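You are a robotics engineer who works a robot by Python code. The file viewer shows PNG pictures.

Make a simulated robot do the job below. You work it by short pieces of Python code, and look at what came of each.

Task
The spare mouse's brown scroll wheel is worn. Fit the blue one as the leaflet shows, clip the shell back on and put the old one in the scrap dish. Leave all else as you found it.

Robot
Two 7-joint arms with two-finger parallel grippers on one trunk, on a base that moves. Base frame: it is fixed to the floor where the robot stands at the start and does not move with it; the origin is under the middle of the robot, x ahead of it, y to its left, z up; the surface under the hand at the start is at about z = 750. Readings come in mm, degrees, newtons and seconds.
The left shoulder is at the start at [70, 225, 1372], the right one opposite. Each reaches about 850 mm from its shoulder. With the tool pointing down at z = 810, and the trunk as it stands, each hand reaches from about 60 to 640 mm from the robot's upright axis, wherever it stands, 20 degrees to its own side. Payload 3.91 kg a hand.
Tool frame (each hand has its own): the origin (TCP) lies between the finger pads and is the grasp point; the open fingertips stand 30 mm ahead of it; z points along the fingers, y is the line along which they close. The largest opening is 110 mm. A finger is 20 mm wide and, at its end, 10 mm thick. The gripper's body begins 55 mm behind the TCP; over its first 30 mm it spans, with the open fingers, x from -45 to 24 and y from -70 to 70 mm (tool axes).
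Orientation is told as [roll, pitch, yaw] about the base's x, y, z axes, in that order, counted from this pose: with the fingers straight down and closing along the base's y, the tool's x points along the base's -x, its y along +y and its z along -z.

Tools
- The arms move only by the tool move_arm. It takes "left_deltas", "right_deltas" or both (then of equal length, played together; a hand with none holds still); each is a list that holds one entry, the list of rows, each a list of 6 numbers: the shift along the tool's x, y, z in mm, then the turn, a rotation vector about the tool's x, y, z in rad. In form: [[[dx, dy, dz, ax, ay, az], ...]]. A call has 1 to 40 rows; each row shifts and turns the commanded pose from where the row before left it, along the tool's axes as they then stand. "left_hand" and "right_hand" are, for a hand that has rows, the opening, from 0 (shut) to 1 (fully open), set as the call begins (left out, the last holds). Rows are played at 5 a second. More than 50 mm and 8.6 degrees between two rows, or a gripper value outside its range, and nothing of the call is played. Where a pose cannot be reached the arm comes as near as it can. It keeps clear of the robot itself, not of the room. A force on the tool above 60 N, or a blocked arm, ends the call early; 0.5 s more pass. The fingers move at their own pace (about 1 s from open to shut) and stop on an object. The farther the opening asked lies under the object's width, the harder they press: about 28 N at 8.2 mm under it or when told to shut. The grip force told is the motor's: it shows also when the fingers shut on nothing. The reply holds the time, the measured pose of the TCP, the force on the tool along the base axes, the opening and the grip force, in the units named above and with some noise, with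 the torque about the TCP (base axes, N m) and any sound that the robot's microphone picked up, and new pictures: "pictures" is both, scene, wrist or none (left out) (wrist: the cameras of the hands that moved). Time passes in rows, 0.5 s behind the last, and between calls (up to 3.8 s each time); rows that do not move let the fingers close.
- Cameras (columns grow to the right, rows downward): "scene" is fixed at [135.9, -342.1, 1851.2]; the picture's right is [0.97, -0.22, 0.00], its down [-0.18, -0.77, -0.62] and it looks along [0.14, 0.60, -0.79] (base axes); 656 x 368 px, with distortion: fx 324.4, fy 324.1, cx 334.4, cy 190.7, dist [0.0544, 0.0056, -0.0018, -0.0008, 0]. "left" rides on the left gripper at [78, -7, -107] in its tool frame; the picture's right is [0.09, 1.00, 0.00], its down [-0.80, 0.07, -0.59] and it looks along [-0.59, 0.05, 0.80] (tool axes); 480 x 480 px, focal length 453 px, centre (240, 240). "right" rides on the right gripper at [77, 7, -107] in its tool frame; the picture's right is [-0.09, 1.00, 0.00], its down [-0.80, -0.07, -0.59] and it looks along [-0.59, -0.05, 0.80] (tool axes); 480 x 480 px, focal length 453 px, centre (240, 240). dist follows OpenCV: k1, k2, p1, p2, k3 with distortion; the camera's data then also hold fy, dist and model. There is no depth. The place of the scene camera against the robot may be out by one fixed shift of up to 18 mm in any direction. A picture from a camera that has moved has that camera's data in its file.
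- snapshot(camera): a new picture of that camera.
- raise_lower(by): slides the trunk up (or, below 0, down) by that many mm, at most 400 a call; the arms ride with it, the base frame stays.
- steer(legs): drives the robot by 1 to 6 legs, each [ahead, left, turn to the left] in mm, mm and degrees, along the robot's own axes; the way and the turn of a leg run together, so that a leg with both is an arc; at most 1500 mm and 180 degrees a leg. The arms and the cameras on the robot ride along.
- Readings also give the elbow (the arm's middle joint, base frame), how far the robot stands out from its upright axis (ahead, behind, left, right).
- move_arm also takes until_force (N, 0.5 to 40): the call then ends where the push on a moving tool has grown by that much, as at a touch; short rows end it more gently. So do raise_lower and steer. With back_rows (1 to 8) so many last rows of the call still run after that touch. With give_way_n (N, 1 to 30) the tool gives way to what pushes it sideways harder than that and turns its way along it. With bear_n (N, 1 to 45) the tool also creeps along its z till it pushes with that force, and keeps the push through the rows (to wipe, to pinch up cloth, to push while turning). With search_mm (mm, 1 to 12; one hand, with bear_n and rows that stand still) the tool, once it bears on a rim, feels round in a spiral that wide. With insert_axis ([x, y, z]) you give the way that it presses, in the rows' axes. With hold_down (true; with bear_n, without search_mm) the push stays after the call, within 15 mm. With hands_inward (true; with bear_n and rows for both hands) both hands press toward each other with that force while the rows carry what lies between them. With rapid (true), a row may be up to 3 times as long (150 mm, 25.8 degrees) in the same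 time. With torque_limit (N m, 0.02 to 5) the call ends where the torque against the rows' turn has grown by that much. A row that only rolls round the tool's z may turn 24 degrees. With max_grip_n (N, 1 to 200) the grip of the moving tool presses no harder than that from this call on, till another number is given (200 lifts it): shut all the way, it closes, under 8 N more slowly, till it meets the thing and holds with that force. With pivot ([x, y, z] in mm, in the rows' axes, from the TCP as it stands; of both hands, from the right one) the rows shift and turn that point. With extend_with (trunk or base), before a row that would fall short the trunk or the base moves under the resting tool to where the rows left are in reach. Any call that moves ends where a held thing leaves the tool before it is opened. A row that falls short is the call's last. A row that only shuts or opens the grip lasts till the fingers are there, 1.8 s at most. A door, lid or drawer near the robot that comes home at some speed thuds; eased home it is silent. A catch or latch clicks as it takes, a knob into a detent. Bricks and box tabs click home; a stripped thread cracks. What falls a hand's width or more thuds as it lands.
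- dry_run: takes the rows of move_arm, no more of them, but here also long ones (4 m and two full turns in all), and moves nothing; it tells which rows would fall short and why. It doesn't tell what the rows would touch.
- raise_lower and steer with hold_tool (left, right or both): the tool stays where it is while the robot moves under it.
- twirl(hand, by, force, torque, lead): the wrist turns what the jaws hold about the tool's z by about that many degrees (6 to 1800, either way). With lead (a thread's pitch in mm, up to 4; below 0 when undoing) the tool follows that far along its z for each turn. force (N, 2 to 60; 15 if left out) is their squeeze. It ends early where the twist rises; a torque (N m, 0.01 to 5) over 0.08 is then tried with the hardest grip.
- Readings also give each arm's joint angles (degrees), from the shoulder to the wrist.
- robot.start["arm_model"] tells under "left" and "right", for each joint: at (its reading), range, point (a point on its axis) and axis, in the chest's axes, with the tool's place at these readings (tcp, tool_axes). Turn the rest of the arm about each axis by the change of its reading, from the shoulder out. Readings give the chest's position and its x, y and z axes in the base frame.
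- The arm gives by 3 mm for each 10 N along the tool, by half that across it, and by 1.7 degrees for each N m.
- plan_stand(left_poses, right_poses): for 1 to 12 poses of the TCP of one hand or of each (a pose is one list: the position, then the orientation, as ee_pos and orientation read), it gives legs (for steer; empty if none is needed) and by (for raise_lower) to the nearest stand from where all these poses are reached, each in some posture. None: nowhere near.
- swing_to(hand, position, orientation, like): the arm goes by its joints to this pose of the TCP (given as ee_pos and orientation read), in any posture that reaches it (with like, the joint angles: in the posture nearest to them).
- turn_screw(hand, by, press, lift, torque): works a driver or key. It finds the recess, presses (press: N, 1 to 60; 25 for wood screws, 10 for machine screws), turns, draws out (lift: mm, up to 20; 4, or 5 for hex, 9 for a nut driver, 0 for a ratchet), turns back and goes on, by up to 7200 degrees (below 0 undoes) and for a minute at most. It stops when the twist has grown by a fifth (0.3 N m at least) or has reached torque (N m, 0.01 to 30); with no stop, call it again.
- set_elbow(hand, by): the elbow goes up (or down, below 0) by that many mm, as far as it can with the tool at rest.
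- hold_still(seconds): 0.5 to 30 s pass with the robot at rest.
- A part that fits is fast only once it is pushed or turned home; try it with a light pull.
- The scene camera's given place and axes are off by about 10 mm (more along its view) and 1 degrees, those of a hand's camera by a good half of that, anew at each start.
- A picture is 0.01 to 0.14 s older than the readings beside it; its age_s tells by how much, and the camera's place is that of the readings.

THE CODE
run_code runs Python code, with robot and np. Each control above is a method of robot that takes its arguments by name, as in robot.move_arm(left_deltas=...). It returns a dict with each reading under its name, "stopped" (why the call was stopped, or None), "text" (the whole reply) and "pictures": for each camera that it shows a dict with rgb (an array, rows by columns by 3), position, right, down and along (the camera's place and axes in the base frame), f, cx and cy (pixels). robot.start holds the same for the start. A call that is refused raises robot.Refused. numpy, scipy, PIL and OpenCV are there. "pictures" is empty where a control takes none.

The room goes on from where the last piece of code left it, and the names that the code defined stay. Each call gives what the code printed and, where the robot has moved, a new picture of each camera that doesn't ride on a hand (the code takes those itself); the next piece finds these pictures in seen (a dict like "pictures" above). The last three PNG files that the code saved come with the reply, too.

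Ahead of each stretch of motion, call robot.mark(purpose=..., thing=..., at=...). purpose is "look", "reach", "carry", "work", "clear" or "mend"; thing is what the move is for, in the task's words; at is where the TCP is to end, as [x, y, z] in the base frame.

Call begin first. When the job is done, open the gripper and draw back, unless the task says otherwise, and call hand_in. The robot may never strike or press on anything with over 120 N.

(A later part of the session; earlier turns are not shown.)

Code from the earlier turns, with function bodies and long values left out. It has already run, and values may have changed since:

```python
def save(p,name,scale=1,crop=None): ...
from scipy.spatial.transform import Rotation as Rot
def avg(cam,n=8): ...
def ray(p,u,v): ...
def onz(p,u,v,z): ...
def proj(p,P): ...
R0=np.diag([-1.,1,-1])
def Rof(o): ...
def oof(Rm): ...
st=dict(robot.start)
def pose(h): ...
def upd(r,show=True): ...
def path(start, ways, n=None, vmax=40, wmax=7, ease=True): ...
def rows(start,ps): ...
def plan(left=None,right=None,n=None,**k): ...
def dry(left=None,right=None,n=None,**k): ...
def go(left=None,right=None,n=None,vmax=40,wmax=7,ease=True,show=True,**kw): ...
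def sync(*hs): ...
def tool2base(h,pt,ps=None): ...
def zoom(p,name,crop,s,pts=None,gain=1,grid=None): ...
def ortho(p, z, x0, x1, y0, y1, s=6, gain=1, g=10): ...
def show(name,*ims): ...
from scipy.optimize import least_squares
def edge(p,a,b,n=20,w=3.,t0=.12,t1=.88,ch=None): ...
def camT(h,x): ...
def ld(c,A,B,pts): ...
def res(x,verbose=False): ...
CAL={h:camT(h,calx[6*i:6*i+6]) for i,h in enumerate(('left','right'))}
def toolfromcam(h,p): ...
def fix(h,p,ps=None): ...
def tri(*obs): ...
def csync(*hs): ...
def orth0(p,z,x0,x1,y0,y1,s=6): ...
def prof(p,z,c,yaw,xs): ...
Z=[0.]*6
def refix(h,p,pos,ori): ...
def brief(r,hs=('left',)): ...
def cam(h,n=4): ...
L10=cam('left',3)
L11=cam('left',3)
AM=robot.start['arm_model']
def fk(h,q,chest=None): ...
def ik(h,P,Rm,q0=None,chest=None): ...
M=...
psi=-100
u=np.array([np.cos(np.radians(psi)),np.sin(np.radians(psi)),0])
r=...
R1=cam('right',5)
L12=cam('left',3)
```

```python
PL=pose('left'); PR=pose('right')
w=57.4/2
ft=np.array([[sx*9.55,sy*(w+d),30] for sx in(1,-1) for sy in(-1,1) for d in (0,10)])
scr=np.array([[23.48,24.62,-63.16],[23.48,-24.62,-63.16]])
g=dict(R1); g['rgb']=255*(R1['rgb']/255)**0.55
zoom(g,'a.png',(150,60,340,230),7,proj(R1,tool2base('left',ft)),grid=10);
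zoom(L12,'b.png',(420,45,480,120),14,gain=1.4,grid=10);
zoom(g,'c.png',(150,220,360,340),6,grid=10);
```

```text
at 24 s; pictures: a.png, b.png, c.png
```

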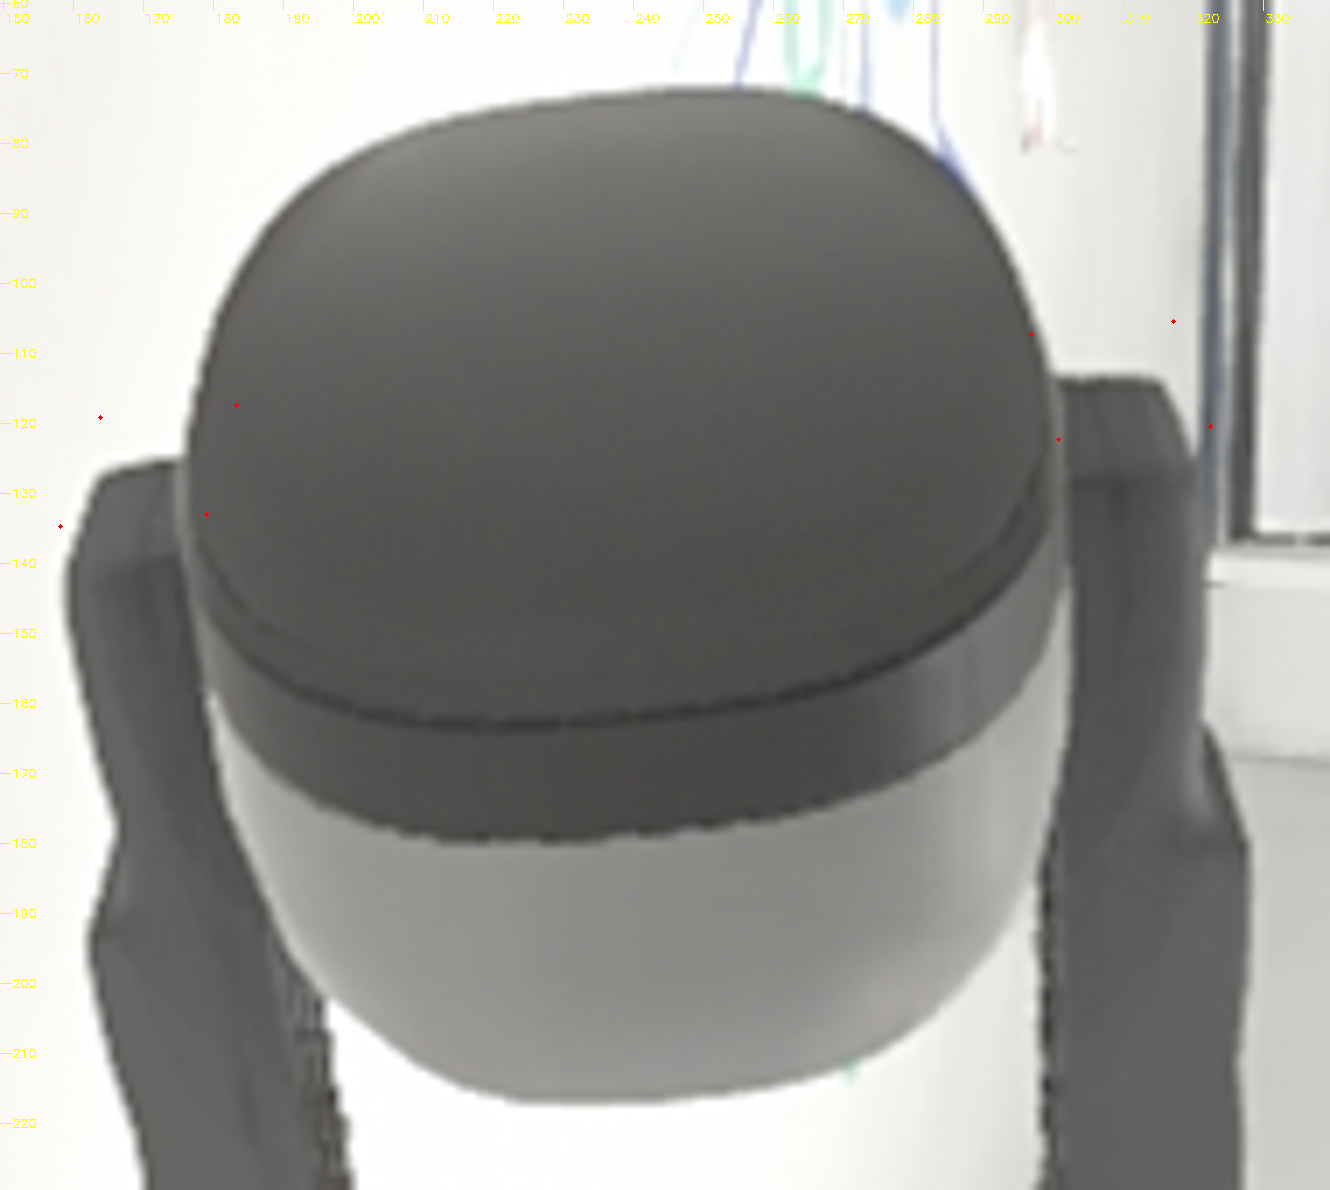

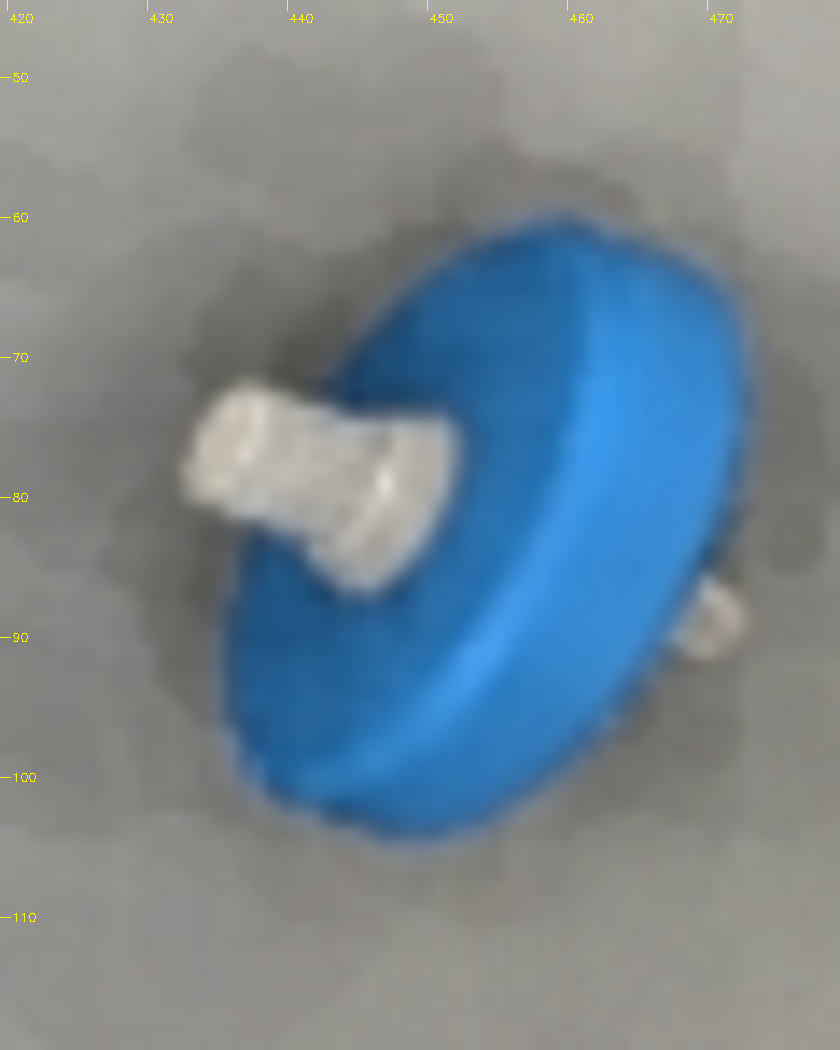

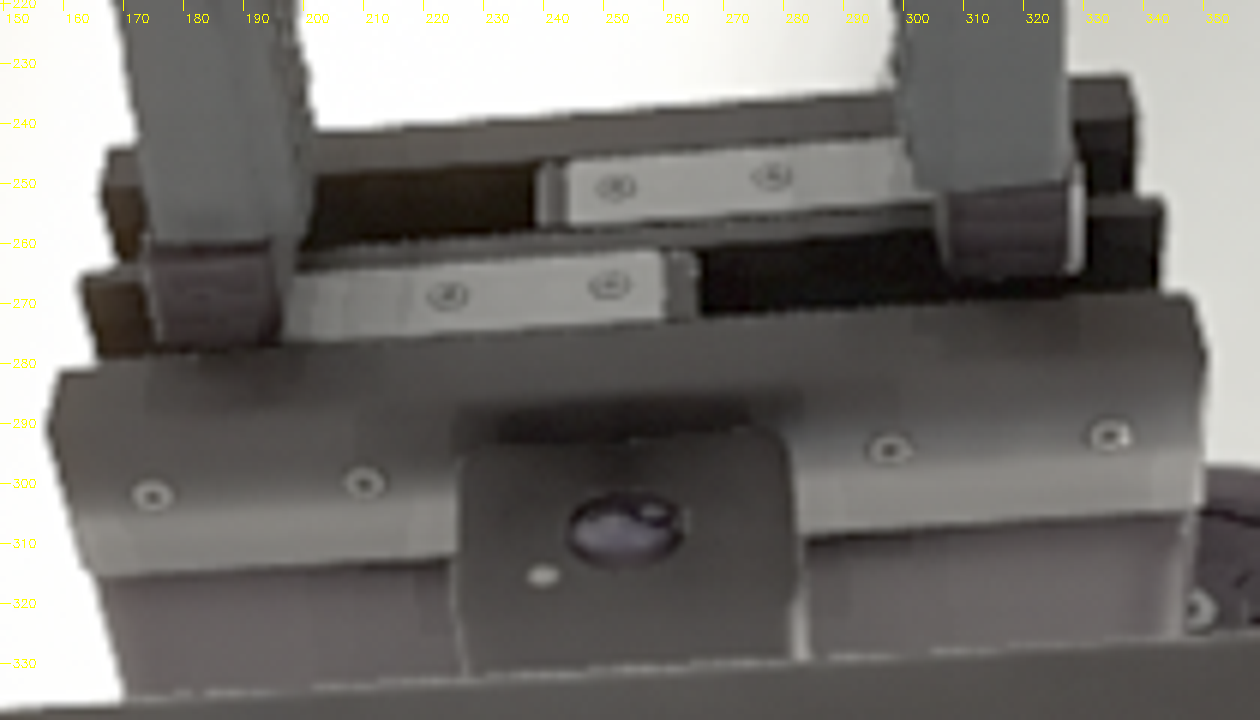

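```python
def curve(p,pts,w=2.5,n=3):
    return np.vstack([edge(p,a,b,n=n,w=w,t0=.2,t1=.8) for a,b in zip(pts[:-1],pts[1:])])
botR=np.vstack([curve(R1,[(176.5,120),(178,110),(181,102),(186,93),(193,86),(203,80),(215,76),(230,73.7),(245,72.3),(252,72)]),curve(R1,[(288,89),(293,97),(297,106)])])
botRf=np.array([(185,152),(191,157),(200,160.7),(210,162.3),(220,162.6),(230,162.3),(240,161.5),(250,160.4),(260,158.9),(270,156.3),(280,152),(288,146)])
rimR=curve(R1,[(182,165),(188,171),(196,175.5),(205,178),(215,179.6),(228,179.8),(240,179),(252,177.7),(262,176.3),(272,173.5),(281,169.5),(290,163.5),(297,155)])
botL=curve(L11,[(190,38),(200,28.5),(210,22),(222,17.5),(236,15.3),(250,16),(265,18.5),(280,23),(292,30),(302,39)],w=1.8)
rimL=curve(L11,[(203,29.5),(212,25),(223,21.5),(236,19.8),(250,20.5),(265,23),(279,27.5),(290,33.5)],w=1.8)
def sup(a,b,n,N=720):
    t=np.linspace(0,2*np.pi,N); c,s=np.cos(t),np.sin(t); r=(np.abs(c/a)**n+np.abs(s/b)**n)**(-1/n); return np.stack([r*c,r*s],1)
def cdist(uv,pts):
    a=uv[:-1];d=uv[1:]-a; q=np.asarray(pts)[:,None]-a; t=np.clip((q*d).sum(-1)/(d*d).sum(-1),0,1); e=q-t[...,None]*d; i=(e**2).sum(-1).argmin(1); k=np.arange(len(i))
    return (q[k,i,0]*d[i,1]-q[k,i,1]*d[i,0])/np.linalg.norm(d[i],axis=1)
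# mouse frame: x to the nose, z up from the plate's underside; pose given in the left tool frame
def mouseT(x): return np.array([x[0],x[1],x[2]]),R0@Rot.from_euler('xyz',x[3:6],degrees=True).as_matrix()
def res2(x,v=False):
    a,b,n,hh=x[6:10]; t,Q=mouseT(x); o=sup(a,b,n)
    ring=lambda z,s=0:(np.c_[sup(a-s,b-s,n),np.full(len(o),z)]@Q.T+t)
    Pl=(PL[0]+x[10:13],Rot.from_rotvec(np.radians(x[13:16])).as_matrix()@PL[1])
    B=lambda X:tool2base('left',X,Pl)
    rr=dict(botR=cdist(proj(R1,B(ring(0))),botR)/.4,botRf=cdist(proj(R1,B(ring(0))),botRf)/.8,rimR=cdist(proj(R1,B(ring(hh))),rimR)/.4,
      botL=cdist(proj(CAL['left'],ring(0)),botL)/.5,rimL=cdist(proj(CAL['left'],ring(hh)),rimL)/.5,
      scr=(proj(R1,B([[-23.48,24.62,-63.16],[-23.48,-24.62,-63.16]]))-[(210,300),(297.5,294.3)]).ravel()/.7,
      tip=(proj(R1,B([[9.55,w+3,30],[9.55,-w-3,30],[-9.55,w+3,30],[-9.55,-w-3,30]]))[:,1]-[125,113.3,139,128])/.5,
      pri=np.r_[x[10:13]/3,x[13:16]/.5,x[3]/.5,x[4]/1,(b-29.2)/.7,x[1]/.3])
    if v:
        for k,e in rr.items(): print(k,e.mean().round(2),e.std().round(2), e.round(1) if len(e)<5 else '')
    return np.concatenate(list(rr.values()))
f2=least_squares(res2,np.r_[0,0,38.5,0,0,0,52,29.2,2.7,7,np.zeros(6)],loss='soft_l1'); print(f2.x.round(2)); res2(f2.x,1)
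print(np.sqrt(np.diag(np.linalg.inv(f2.jac.T@f2.jac))).round(2))
x=f2.x; t,Q=mouseT(x); Pl=(PL[0]+x[10:13],Rot.from_rotvec(np.radians(x[13:16])).as_matrix()@PL[1])
Mb=tool2base('left',t,Pl); Qb=Pl[1]@Q
print('mouse in right tool',PR[1].T@(Mb-PR[0]),'\n',(PR[1].T@Qb).round(3))
```

```text
[-7.050e+00 -1.900e-01  4.203e+01  2.400e-01  4.000e-02 -1.700e+00
  5.967e+01  2.784e+01  2.700e+00  7.120e+00  1.120e+00  1.610e+00
  4.380e+00  1.930e+00 -1.700e-01 -3.500e-01]
botR -0.01 0.31 
botRf -0.27 0.52 
rimR 0.02 0.56 
botL 0.71 1.65 
rimL -0.36 0.84 
scr 0.3 0.81 [ 1.3  0.4 -1.   0.5]
tip -0.07 0.71 [-0.8  1.   0.1 -0.6]
pri 0.31 1.47 
[0.82 0.25 0.43 0.32 0.4  0.4  0.78 0.16 0.02 0.14 0.27 1.01 0.57 0.38
 0.24 0.39]
mouse in right tool [-1.80560780e+00  1.05284775e-01  1.06801008e+02] 
 [[ 0.028 -0.006 -1.   ]
 [ 0.032 -0.999  0.007]
 [-0.999 -0.033 -0.027]]
at 24 s; pictures: none, as the robot has not moved
```

```python
r=upd(robot.move_arm(right_deltas=[[[0.3,0,8,0,0,0],[0.7,0,18,0,0,0],[0.7,0,20,0,0,0],[0.3,0,15,0,0,0],[0,0,6,0,0,0]]]),False); brief(r,('left','right'))
PL2=pose('left'); PR2=pose('right')
R2=cam('right',6); L13=cam('left',6)
g=dict(R2); g['rgb']=255*(R2['rgb']/255)**0.55
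zoom(g,'a.png',(70,90,410,340),4,grid=10);
g=dict(L13); g['rgb']=255*(L13['rgb']/255)**0.6
ftR=np.array([[sx*9.55,sy*(st['right_grip_width']/2+d),30] for sx in(1,-1) for sy in(-1,1) for d in (0,10)])
zoom(g,'b.png',(40,120,440,340),4,proj(L13,tool2base('right',ftR)),grid=10);
```

```text
time: 25.8
left_ee_pos: [382.9, 160.9, 922.5]
left_orientation: [0.4, 0.1, -99.9]
left_wrist_force: [0.1, 0.0, -0.8]
left_wrist_torque: [0.0, 0.04, -0.01]
left_grip_width: 57.4
left_finger_force: 27.8
right_ee_pos: [377.1, 117.5, 879.4]
right_orientation: [-165.7, -89.6, -114.5]
right_wrist_force: [-1.2, -0.2, 0.4]
right_wrist_torque: [0.01, 0.01, -0.01]
right_grip_width: 83.1
right_finger_force: 0.1
at 26 s; pictures: scene, a.png, b.png
```

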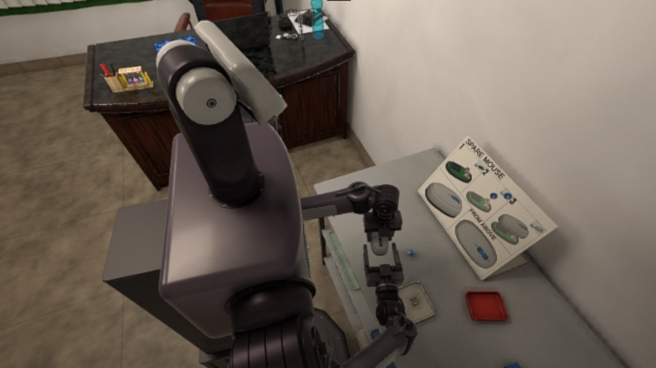

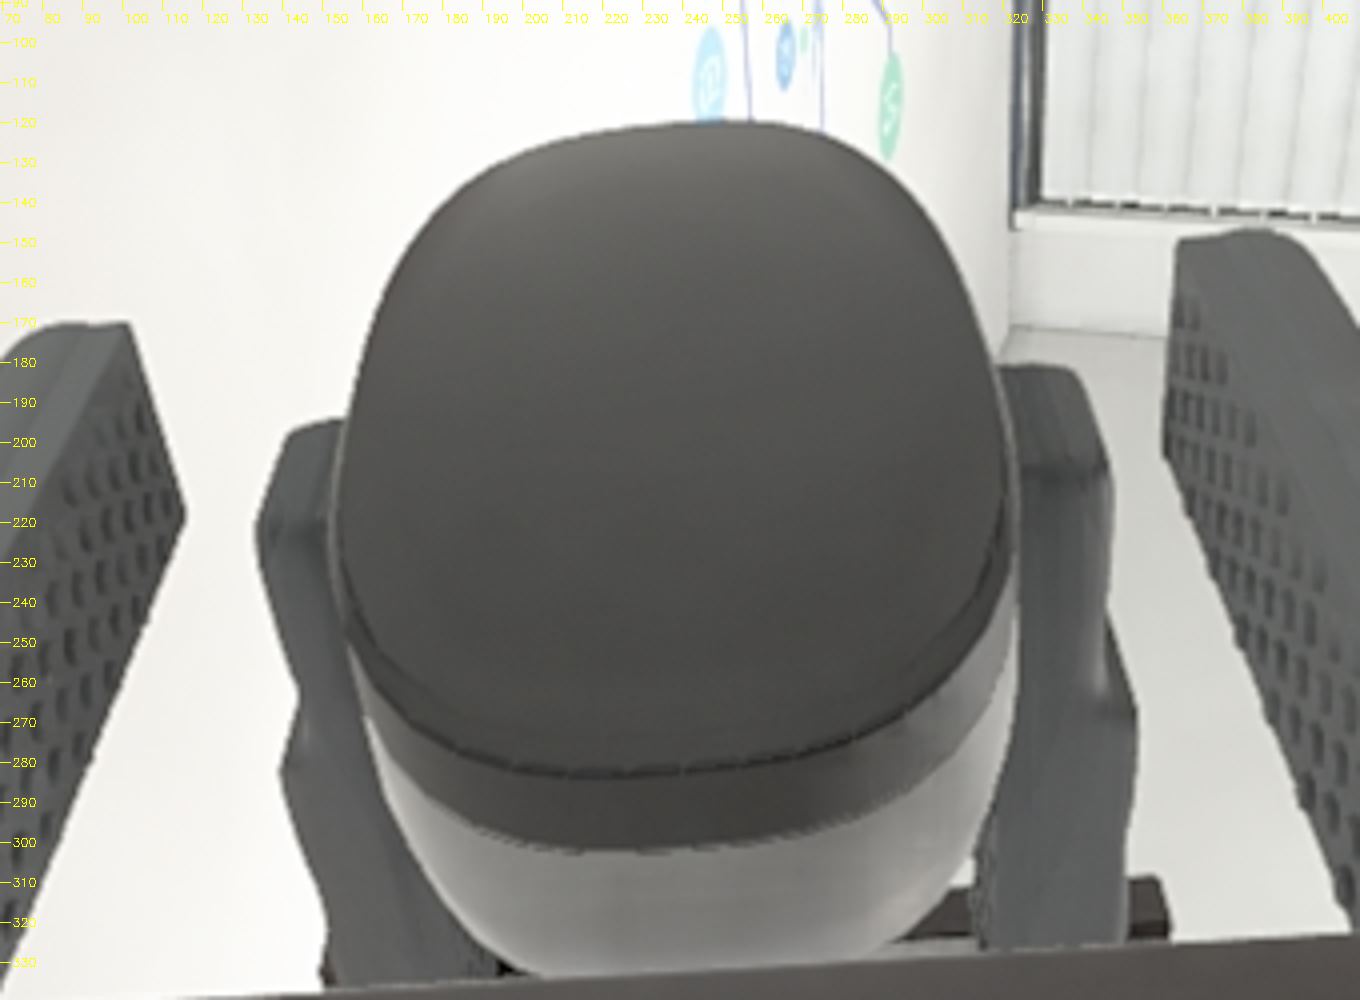

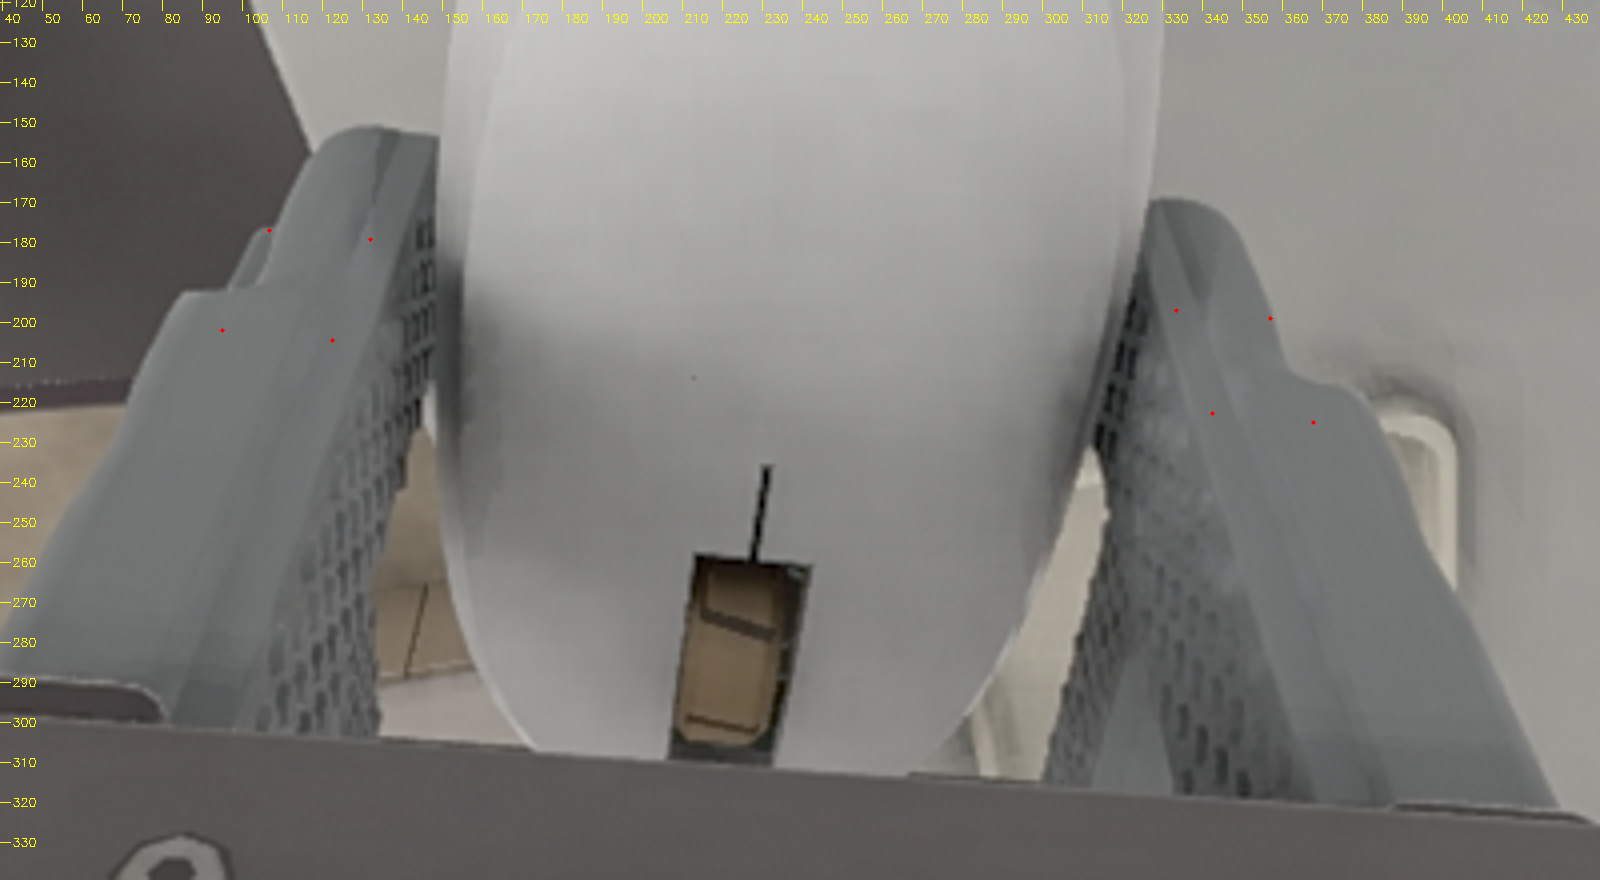

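```python
silR2=np.vstack([curve(R2,[(156,190),(158.5,176),(163,162),(170,149),(180,139),(193,130),(210,123.7),(230,120.8),(250,119.6),(265,121),(277,124.5),(288,131.5),(298,142),(306,155),(312.5,168),(317,180)])])
botR2=np.array([(181,276.5),(190,279.7),(200,281.5),(215,282.7),(230,282.4),(245,281.2),(260,279.2),(273,276.2),(285,272)])
rimR2=curve(R2,[(163,271),(170,283),(181,292),(194,298),(210,301.7),(228,302.5),(245,301.5),(262,298.7),(277,294.5),(290,288),(302,279),(311,268)])
def sup2(a,b,n1,n2,N=720):
    t=np.linspace(0,2*np.pi,N); c,s=np.cos(t),np.sin(t); n=np.where(c>0,n1,n2); r=(np.abs(c/a)**n+np.abs(s/b)**n)**(-1/n); return np.stack([r*c,r*s],1)
def res3(x,v=False):
    a,b,n,hh=x[6:10]; n2,ch,cz=x[22:25]; t,Q=mouseT(x)
    ring=lambda z,s=0:(np.c_[sup2(a-s,b-s,n,n2),np.full(720,z)]@Q.T+t)
    Pl=(PL[0]+x[10:13],Rot.from_rotvec(np.radians(x[13:16])).as_matrix()@PL[1])
    Pr=(PR2[0]+x[16:19],Rot.from_rotvec(np.radians(x[19:22])).as_matrix()@PR2[1]); C2=fix('right',R2,Pr)
    B=lambda X:tool2base('left',X,Pl)
    def sil(c,f,pts):
        d1=cdist(proj(c,f(ring(0,ch))),pts); d2=cdist(proj(c,f(ring(cz))),pts); d3=cdist(proj(c,f(ring(hh))),pts)
        cen=proj(c,f(t[None]))[0]; sg=np.sign(cdist(proj(c,f(ring(cz))),[cen])[0])
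        return np.max([sg*d1,sg*d2,sg*d3],0)
    I=lambda X:X
    rr=dict(silR=sil(R1,B,botR)/.3,botRf=cdist(proj(R1,B(ring(cz/2,ch/2))),botRf[1:-1])/.6,rimR=cdist(proj(R1,B(ring(hh))),rimR)/.4,
      silR2=sil(C2,B,silR2)/.3,botR2=cdist(proj(C2,B(ring(cz/2,ch/2))),botR2)/.6,rimR2=cdist(proj(C2,B(ring(hh))),rimR2)/.4,
      silL=sil(CAL['left'],I,botL)/.5,rimL=cdist(proj(CAL['left'],ring(hh)),rimL)/.5,
      scr=(proj(R1,B([[-23.48,24.62,-63.16],[-23.48,-24.62,-63.16]]))-[(210,300),(297.5,294.3)]).ravel()/2,
      tip=(proj(R1,B([[9.55,w+3,30],[9.55,-w-3,30],[-9.55,w+3,30],[-9.55,-w-3,30]]))[:,1]-[125,113.3,139,128])/.7,
      tip2=(proj(C2,B([[9.55,w+3,30],[9.55,-w-3,30],[-9.55,w+3,30],[-9.55,-w-3,30]]))[:,1]-[194.3,180.3,220,207])/.7,
      rt=(proj(CAL['left'],(tool2base('right',[9.55,41.55+10,30],Pr)-Pl[0])@Pl[1])-[104.5,176.5])/2,
      pri=np.r_[x[10:13]/3,x[13:16]/.5,x[3]/.5,x[4]/1,(b-29.2)/.4,x[1]/.3,x[16:19]/.7,x[19:22]/.25,(ch-1)/.5,(cz-1)/.5])
    if v:
        for k,e in rr.items(): print(k,e.mean().round(2),e.std().round(2), e.round(1) if len(e)<5 else '')
        return tool2base('left',t,Pl),Pl[1]@Q,Pr
    return np.concatenate(list(rr.values()))
f3=least_squares(res3,np.r_[f2.x,np.zeros(6),2.7,1,1],loss='soft_l1'); np.set_printoptions(suppress=True,linewidth=160); print(f3.x.round(2))
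print(np.sqrt(np.diag(np.linalg.inv(f3.jac.T@f3.jac))).round(2))
Mb,Qb,Pr=res3(f3.x,1)
print('mouse in right tool',Pr[1].T@(Mb-Pr[0]),'\n',(Pr[1].T@Qb).round(3))
```

```text
[-1.75 -0.11 39.89  0.   -0.7  -1.66 54.68 28.63  2.65  7.79  0.75 -0.53  3.23  0.51  0.01 -0.23 -1.27 -1.2   1.35  0.01  0.08 -0.06  2.57  0.4   0.79]
[0.5  0.19 0.4  0.28 0.42 0.36 0.47 0.19 0.03 0.17 0.31 1.22 0.59 0.33 0.25 0.35 0.15 0.55 0.21 0.15 0.17 0.15 0.02 0.14 0.33]
silR 0.07 0.42 
botRf -0.42 0.35 
rimR 0.17 0.66 
silR2 -0.03 0.63 
botR2 0.63 0.7 
rimR2 -0.62 2.51 
silL 0.85 2.06 
rimL -0.06 0.67 
scr 0.12 0.25 [ 0.4  0.2 -0.3  0.2]
tip 0.2 0.8 [-1.   0.   1.2  0.5]
tip2 -0.16 0.7 [-1.3  0.5  0.3 -0.1]
rt -0.03 0.46 [-0.5  0.4]
pri -0.22 0.94 
mouse in right tool [-4.79250955 -0.02414973 43.06628172] 
 [[-0.008 -0.005 -1.   ]
 [ 0.027 -1.     0.005]
 [-1.    -0.027  0.008]]
at 26 s; pictures: none, as the robot has not moved
```

```python
r=upd(robot.move_arm(right_deltas=[[[-0.3,0,6,0.009,0.002,0],[-0.5,0,9,0.01,0.003,0],[-0.3,0,6,0.006,0.002,0],[-0.1,0,2,0.002,0,0]]],right_hand=0.62),False); brief(r,('right',))
R3=cam('right',4); PR3=pose('right')
def fitR(p,PRx,x0=None):
    # base plate pose in the right tool frame from the underside's outline
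    x=f3.x; a,b,n,hh=x[6:10]; n2,ch,cz=x[22:25]
    t0=PRx[1].T@(Mb-PRx[0]) if x0 is None else x0[0]; Q0=PRx[1].T@Qb if x0 is None else x0[1]
    g=p['rgb'].mean(2); t,Q=t0.copy(),Q0.copy()
    for wd in(7,3):
        uv=proj(CAL['right'],np.c_[sup2(a-ch,b-ch,n,n2,73),np.zeros(73)]@Q.T+t)
        pts=np.vstack([edge(p,uv[i],uv[i+1],n=1,w=wd,t0=.5,t1=.5) for i in range(27,45)])
        def e(y):
            Qq=Rot.from_rotvec(np.radians(y[3:])).as_matrix()@Q0
            return np.r_[cdist(proj(CAL['right'],np.c_[sup2(a-ch,b-ch,n,n2),np.zeros(720)]@Qq.T+t0+y[:3]),pts)/.3,y[:3]/2,y[3:]/.4]
        s=least_squares(e,np.zeros(6),loss='soft_l1'); t=t0+s.x[:3]; Q=Rot.from_rotvec(np.radians(s.x[3:])).as_matrix()@Q0
    print('pred',t0.round(1),'fit',t.round(1),Q[:,0].round(3),s.fun[:-6].std().round(2)); return t,Q
tq=fitR(R3,PR3)
g=dict(R3); g['rgb']=255*(R3['rgb']/255)**0.55
zoom(g,'a.png',(70,90,410,340),4,grid=10);
```

```text
time: 27.1
right_ee_pos: [381.7, 139.4, 880.3]
right_orientation: [38.1, -89.9, 40.7]
right_wrist_force: [0.3, 0.3, -0.7]
right_wrist_torque: [0.07, -0.01, 0.03]
right_grip_width: 68.1
right_finger_force: 0.0
pred [-5.6  2.  19.2] fit [-3.5  1.3 19.4] [ 0.001  0.011 -1.   ] 0.65
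at 27 s; pictures: scene, a.png
```

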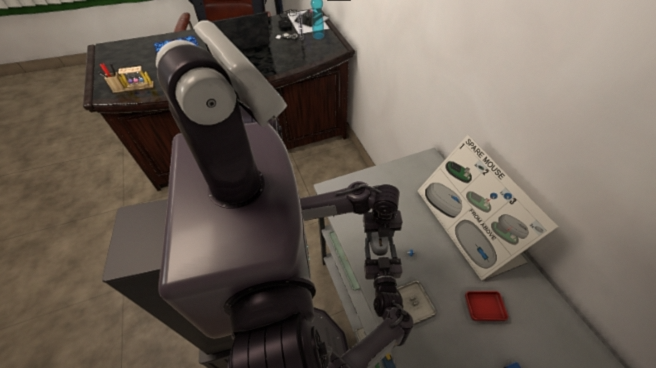

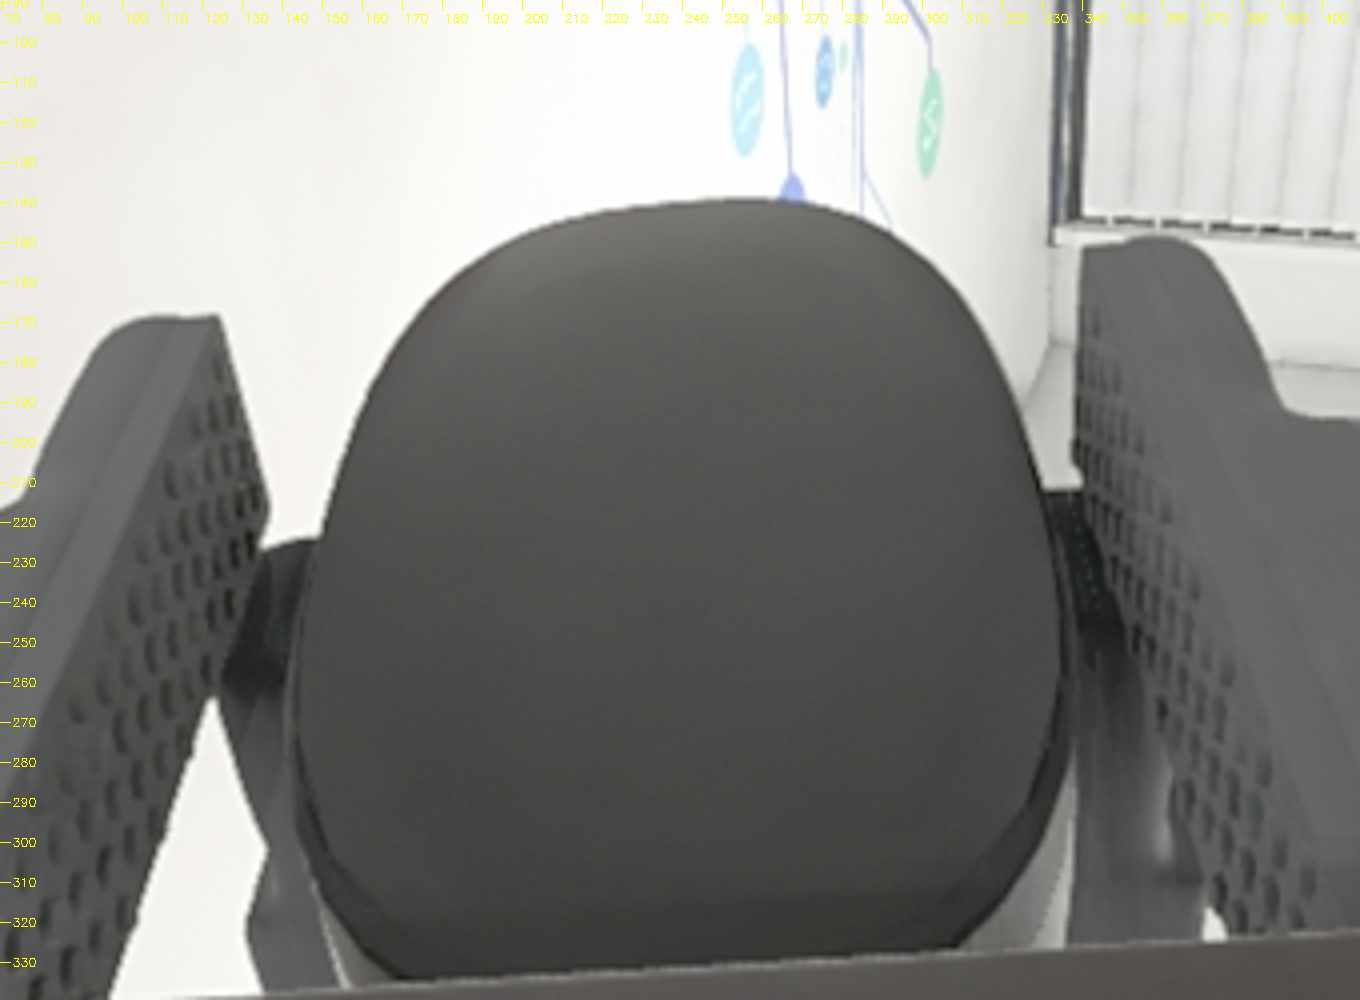

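```python
r=upd(robot.move_arm(right_deltas=[[[0,1.1,0,0,0,0],Z,Z,Z]],right_hand=0.0),False); brief(r,('left','right'))
R4=cam('right',4); tq=fitR(R4,pose('right'),tq)
g=dict(R4); g['rgb']=255*(R4['rgb']/255)**0.55
zoom(g,'a.png',(70,90,410,340),3,grid=10);
```

```text
time: 28.2
left_ee_pos: [382.7, 160.8, 922.2]
left_orientation: [0.3, 0.1, -100.0]
left_wrist_force: [0.3, 0.1, -1.0]
left_mean force: [-0.04, 0.44, -1.56]
left_wrist_torque: [0.0, 0.03, 0.03]
left_grip_width: 57.4
left_finger_force: 27.9
right_ee_pos: [379.3, 140.4, 880.2]
right_orientation: [-67.0, -89.7, 145.5]
right_wrist_force: [1.1, 0.5, 0.4]
right_mean force: [0.27, -0.14, 0.45]
right_wrist_torque: [-0.01, -0.01, 0.0]
right_grip_width: 56.8
right_finger_force: 27.9
pred [-3.5  1.3 19.4] fit [-2.9  0.2 19.2] [ 0.002  0.013 -1.   ] 0.55
at 28 s; pictures: scene, a.png
```

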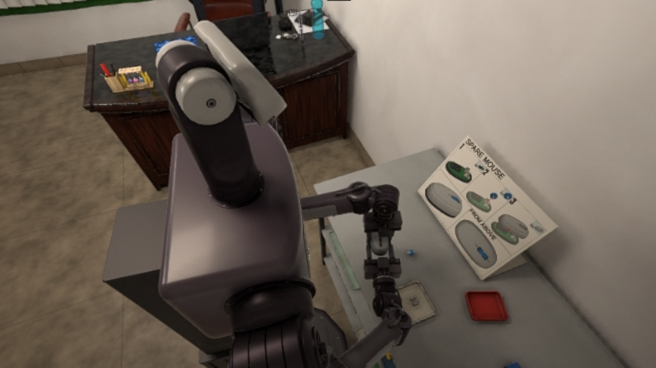

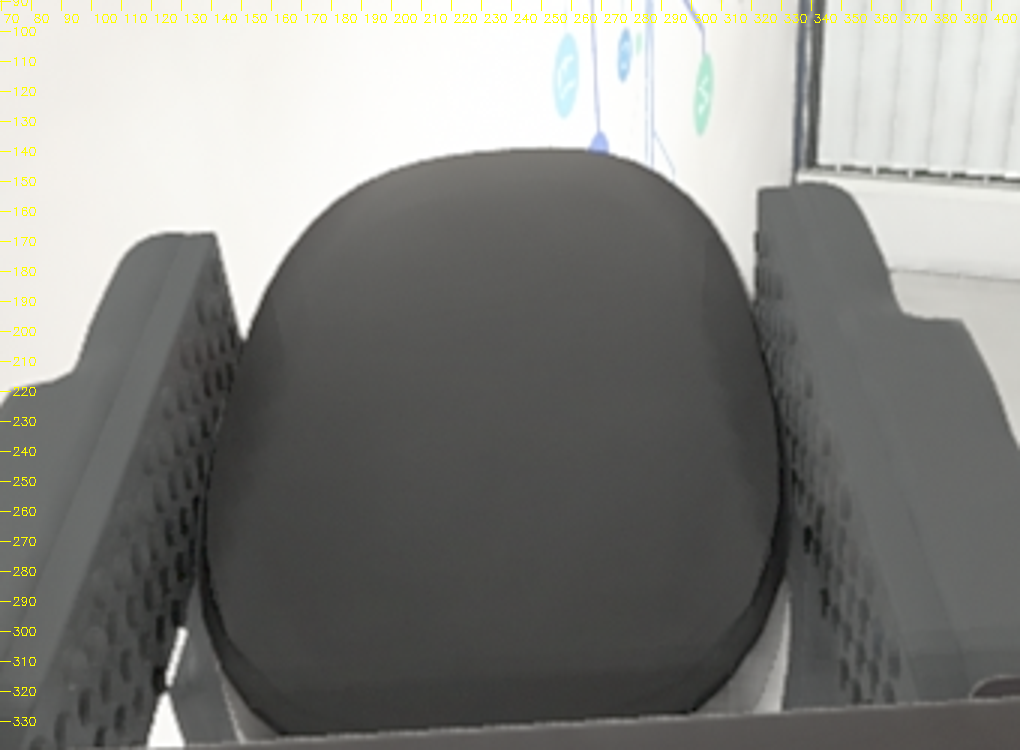

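```python
robot.mark(purpose='work',thing="the mouse's shell",at=[383,161,938])
r=upd(robot.move_arm(left_deltas=[[[0,0,-1.5,0,0,0]]*10],until_force=28),False); brief(r,('left','right'))
R5=cam('right',4); L14=cam('left',4); tq=fitR(R5,pose('right'),tq)
g=dict(R5); g['rgb']=255*(R5['rgb']/255)**0.55
show('a.png',zoom(g,None,(70,90,410,340),2),zoom(L14,None,(70,0,410,340),2,gain=1.3))
```

```text
time: 30.7
left_ee_pos: [383.4, 161.0, 939.1]
left_orientation: [0.4, 0.1, -99.9]
left_wrist_force: [0.2, 0.0, -0.3]
left_wrist_torque: [-0.02, 0.0, 0.0]
left_grip_width: 57.4
left_finger_force: 27.9
right_ee_pos: [379.3, 140.5, 879.9]
right_orientation: [-55.8, -89.8, 134.2]
right_wrist_force: [0.2, -0.1, 0.0]
right_wrist_torque: [0.01, 0.02, 0.02]
right_grip_width: 56.8
right_finger_force: 27.9
heard: pop
pred [-2.9  0.2 19.2] fit [-3.   0.2 19.3] [ 0.003  0.014 -1.   ] 0.54
at 31 s; pictures: scene, a.png
```

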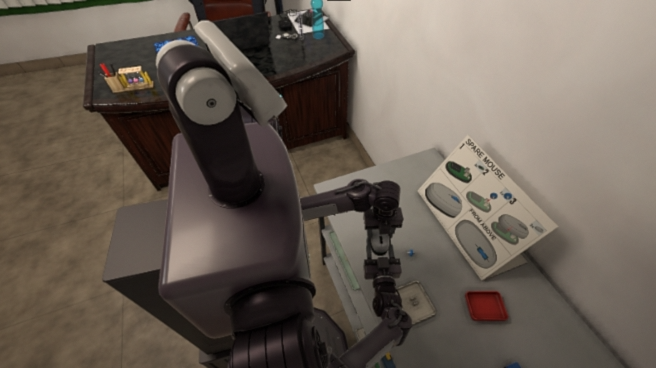

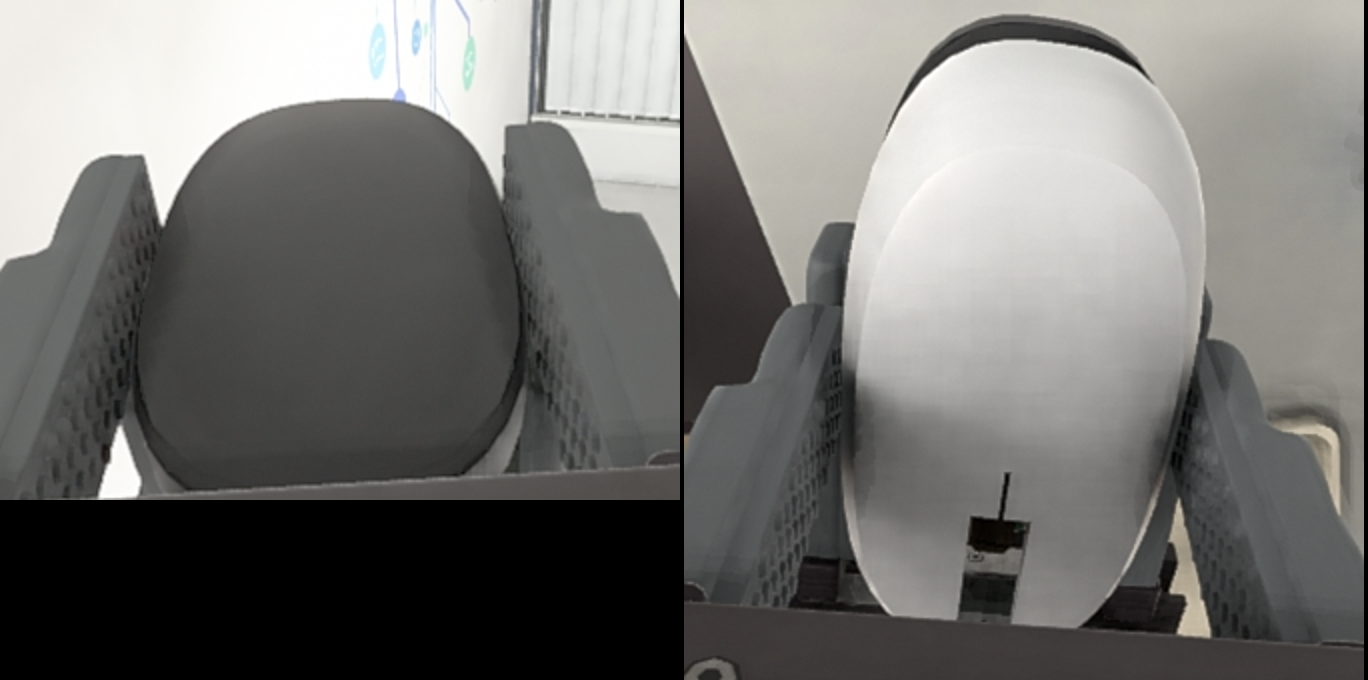

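```python
sync()
robot.mark(purpose='carry',thing="the mouse's shell",at=[492,295,781])
r=go(left=[([383.5,161,960],[0,0,-100]),([445,240,962],[0,0,-100]),([488,290,885],[0,0,-100]),([492,295,790],[0,0,-100])],vmax=32,show=False); brief(r)
r=upd(robot.move_arm(left_deltas=[[[0,0,3,0,0,0]]*2+[[0,0,1.2,0,0,0]]*7],until_force=2.5),False); brief(r)
L15=cam('left',3); sE=avg('scene',10)
show('a.png',zoom(L15,None,(0,0,480,340),2),zoom(sE,None,(355,205,435,290),8,gain=1.4))
```

```text
time: 33.9
left_ee_pos: [493.6, 296.3, 789.6]
left_orientation: [-0.3, 0.2, -100.0]
left_wrist_force: [-0.6, 0.2, 0.1]
left_wrist_torque: [-0.02, 0.0, 0.0]
left_grip_width: 57.4
left_finger_force: 27.9
time: 35.6
left_ee_pos: [490.7, 295.3, 781.8]
left_orientation: [-0.3, 0.2, -100.0]
left_wrist_force: [-0.9, 0.4, 0.5]
left_wrist_torque: [-0.01, -0.03, 0.02]
left_grip_width: 57.4
left_finger_force: 28.0
stopped in row 6 (left hand): the force on the tool changed by as much as was asked; the commanded pose now lies on the row's line, as far along as the tool got
at 36 s; pictures: scene, a.png
```

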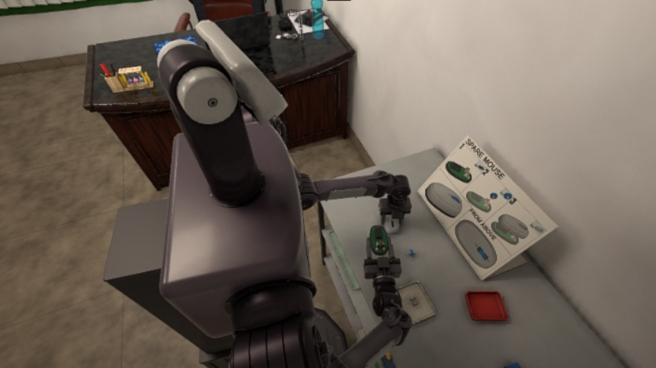

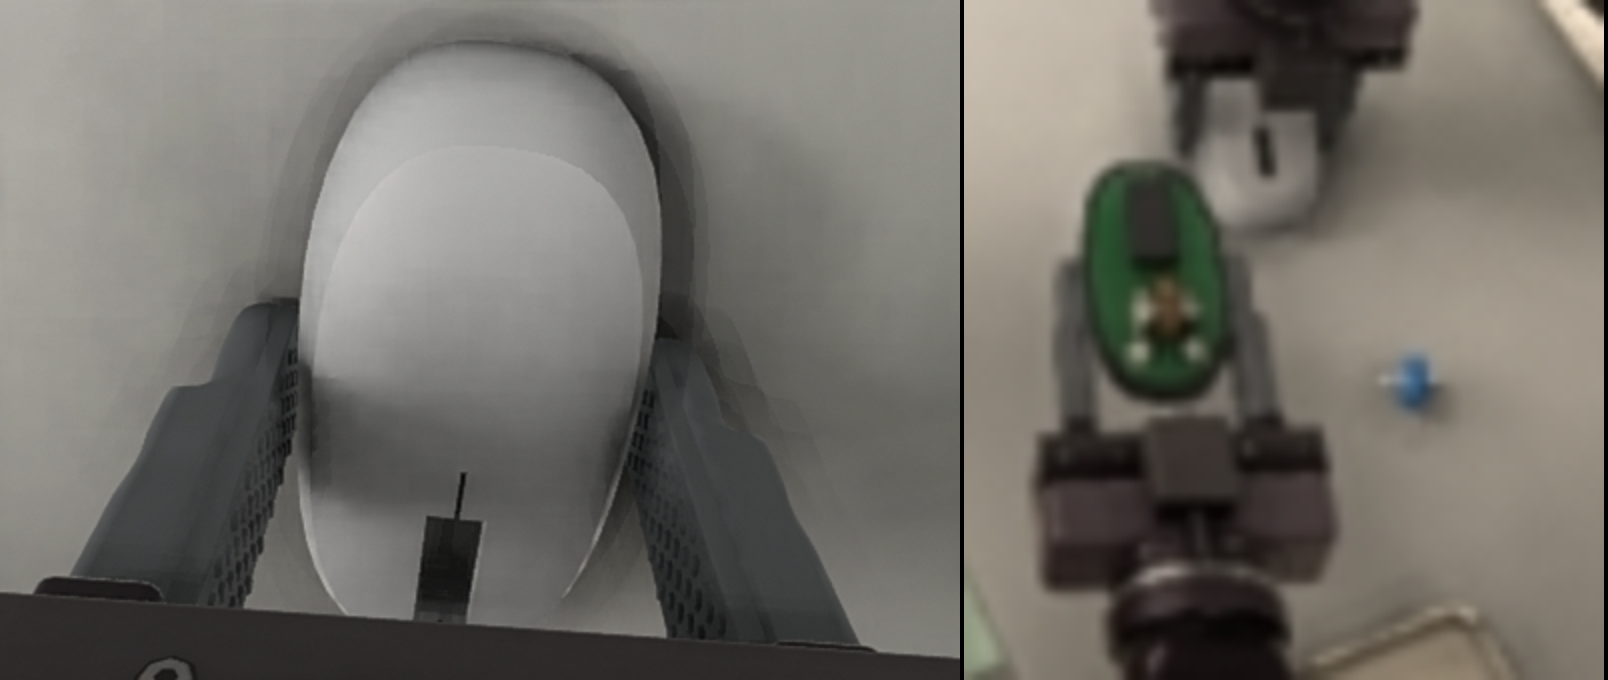

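```python
shell_pose=pose('left')
robot.mark(purpose='clear',thing="the mouse's shell",at=[491,295,830])
r=upd(robot.move_arm(left_deltas=[[Z,Z]],left_hand=0.64),False); brief(r)
L16=cam('left',3); sync('left')
robot.mark(purpose='reach',thing="the mouse's base",at=[386,181,924])
r=go(left=[([491,295,830],[0,0,-100]),([472,272,915],[0,0,-100]),([425,220,962],[0,0,-100]),([386.4,181,962],[0,0,-100])],vmax=36,show=False); brief(r)
L17=cam('left',8); PL17=pose('left')
g=dict(L17); g['rgb']=255*(L17['rgb']/255)**0.75
zoom(g,'a.png',(100,20,380,330),4,grid=10);
show('b.png',zoom(L15,None,(80,0,400,320),2),zoom(L16,None,(80,0,400,320),2))
```

```text
time: 36.6
left_ee_pos: [490.3, 295.2, 781.6]
left_orientation: [-0.3, 0.1, -100.0]
left_wrist_force: [-0.1, -0.1, -0.1]
left_mean force: [0.02, 0.06, -0.05]
left_wrist_torque: [0.0, -0.01, 0.01]
left_grip_width: 70.3
left_finger_force: 0.0
time: 39.1
left_ee_pos: [387.0, 180.8, 961.9]
left_orientation: [-0.1, 0.3, -99.9]
left_wrist_force: [0.3, 0.9, 1.1]
left_wrist_torque: [-0.02, -0.02, 0.0]
left_grip_width: 70.3
left_finger_force: 0.0
at 39 s; pictures: scene, a.png, b.png
```

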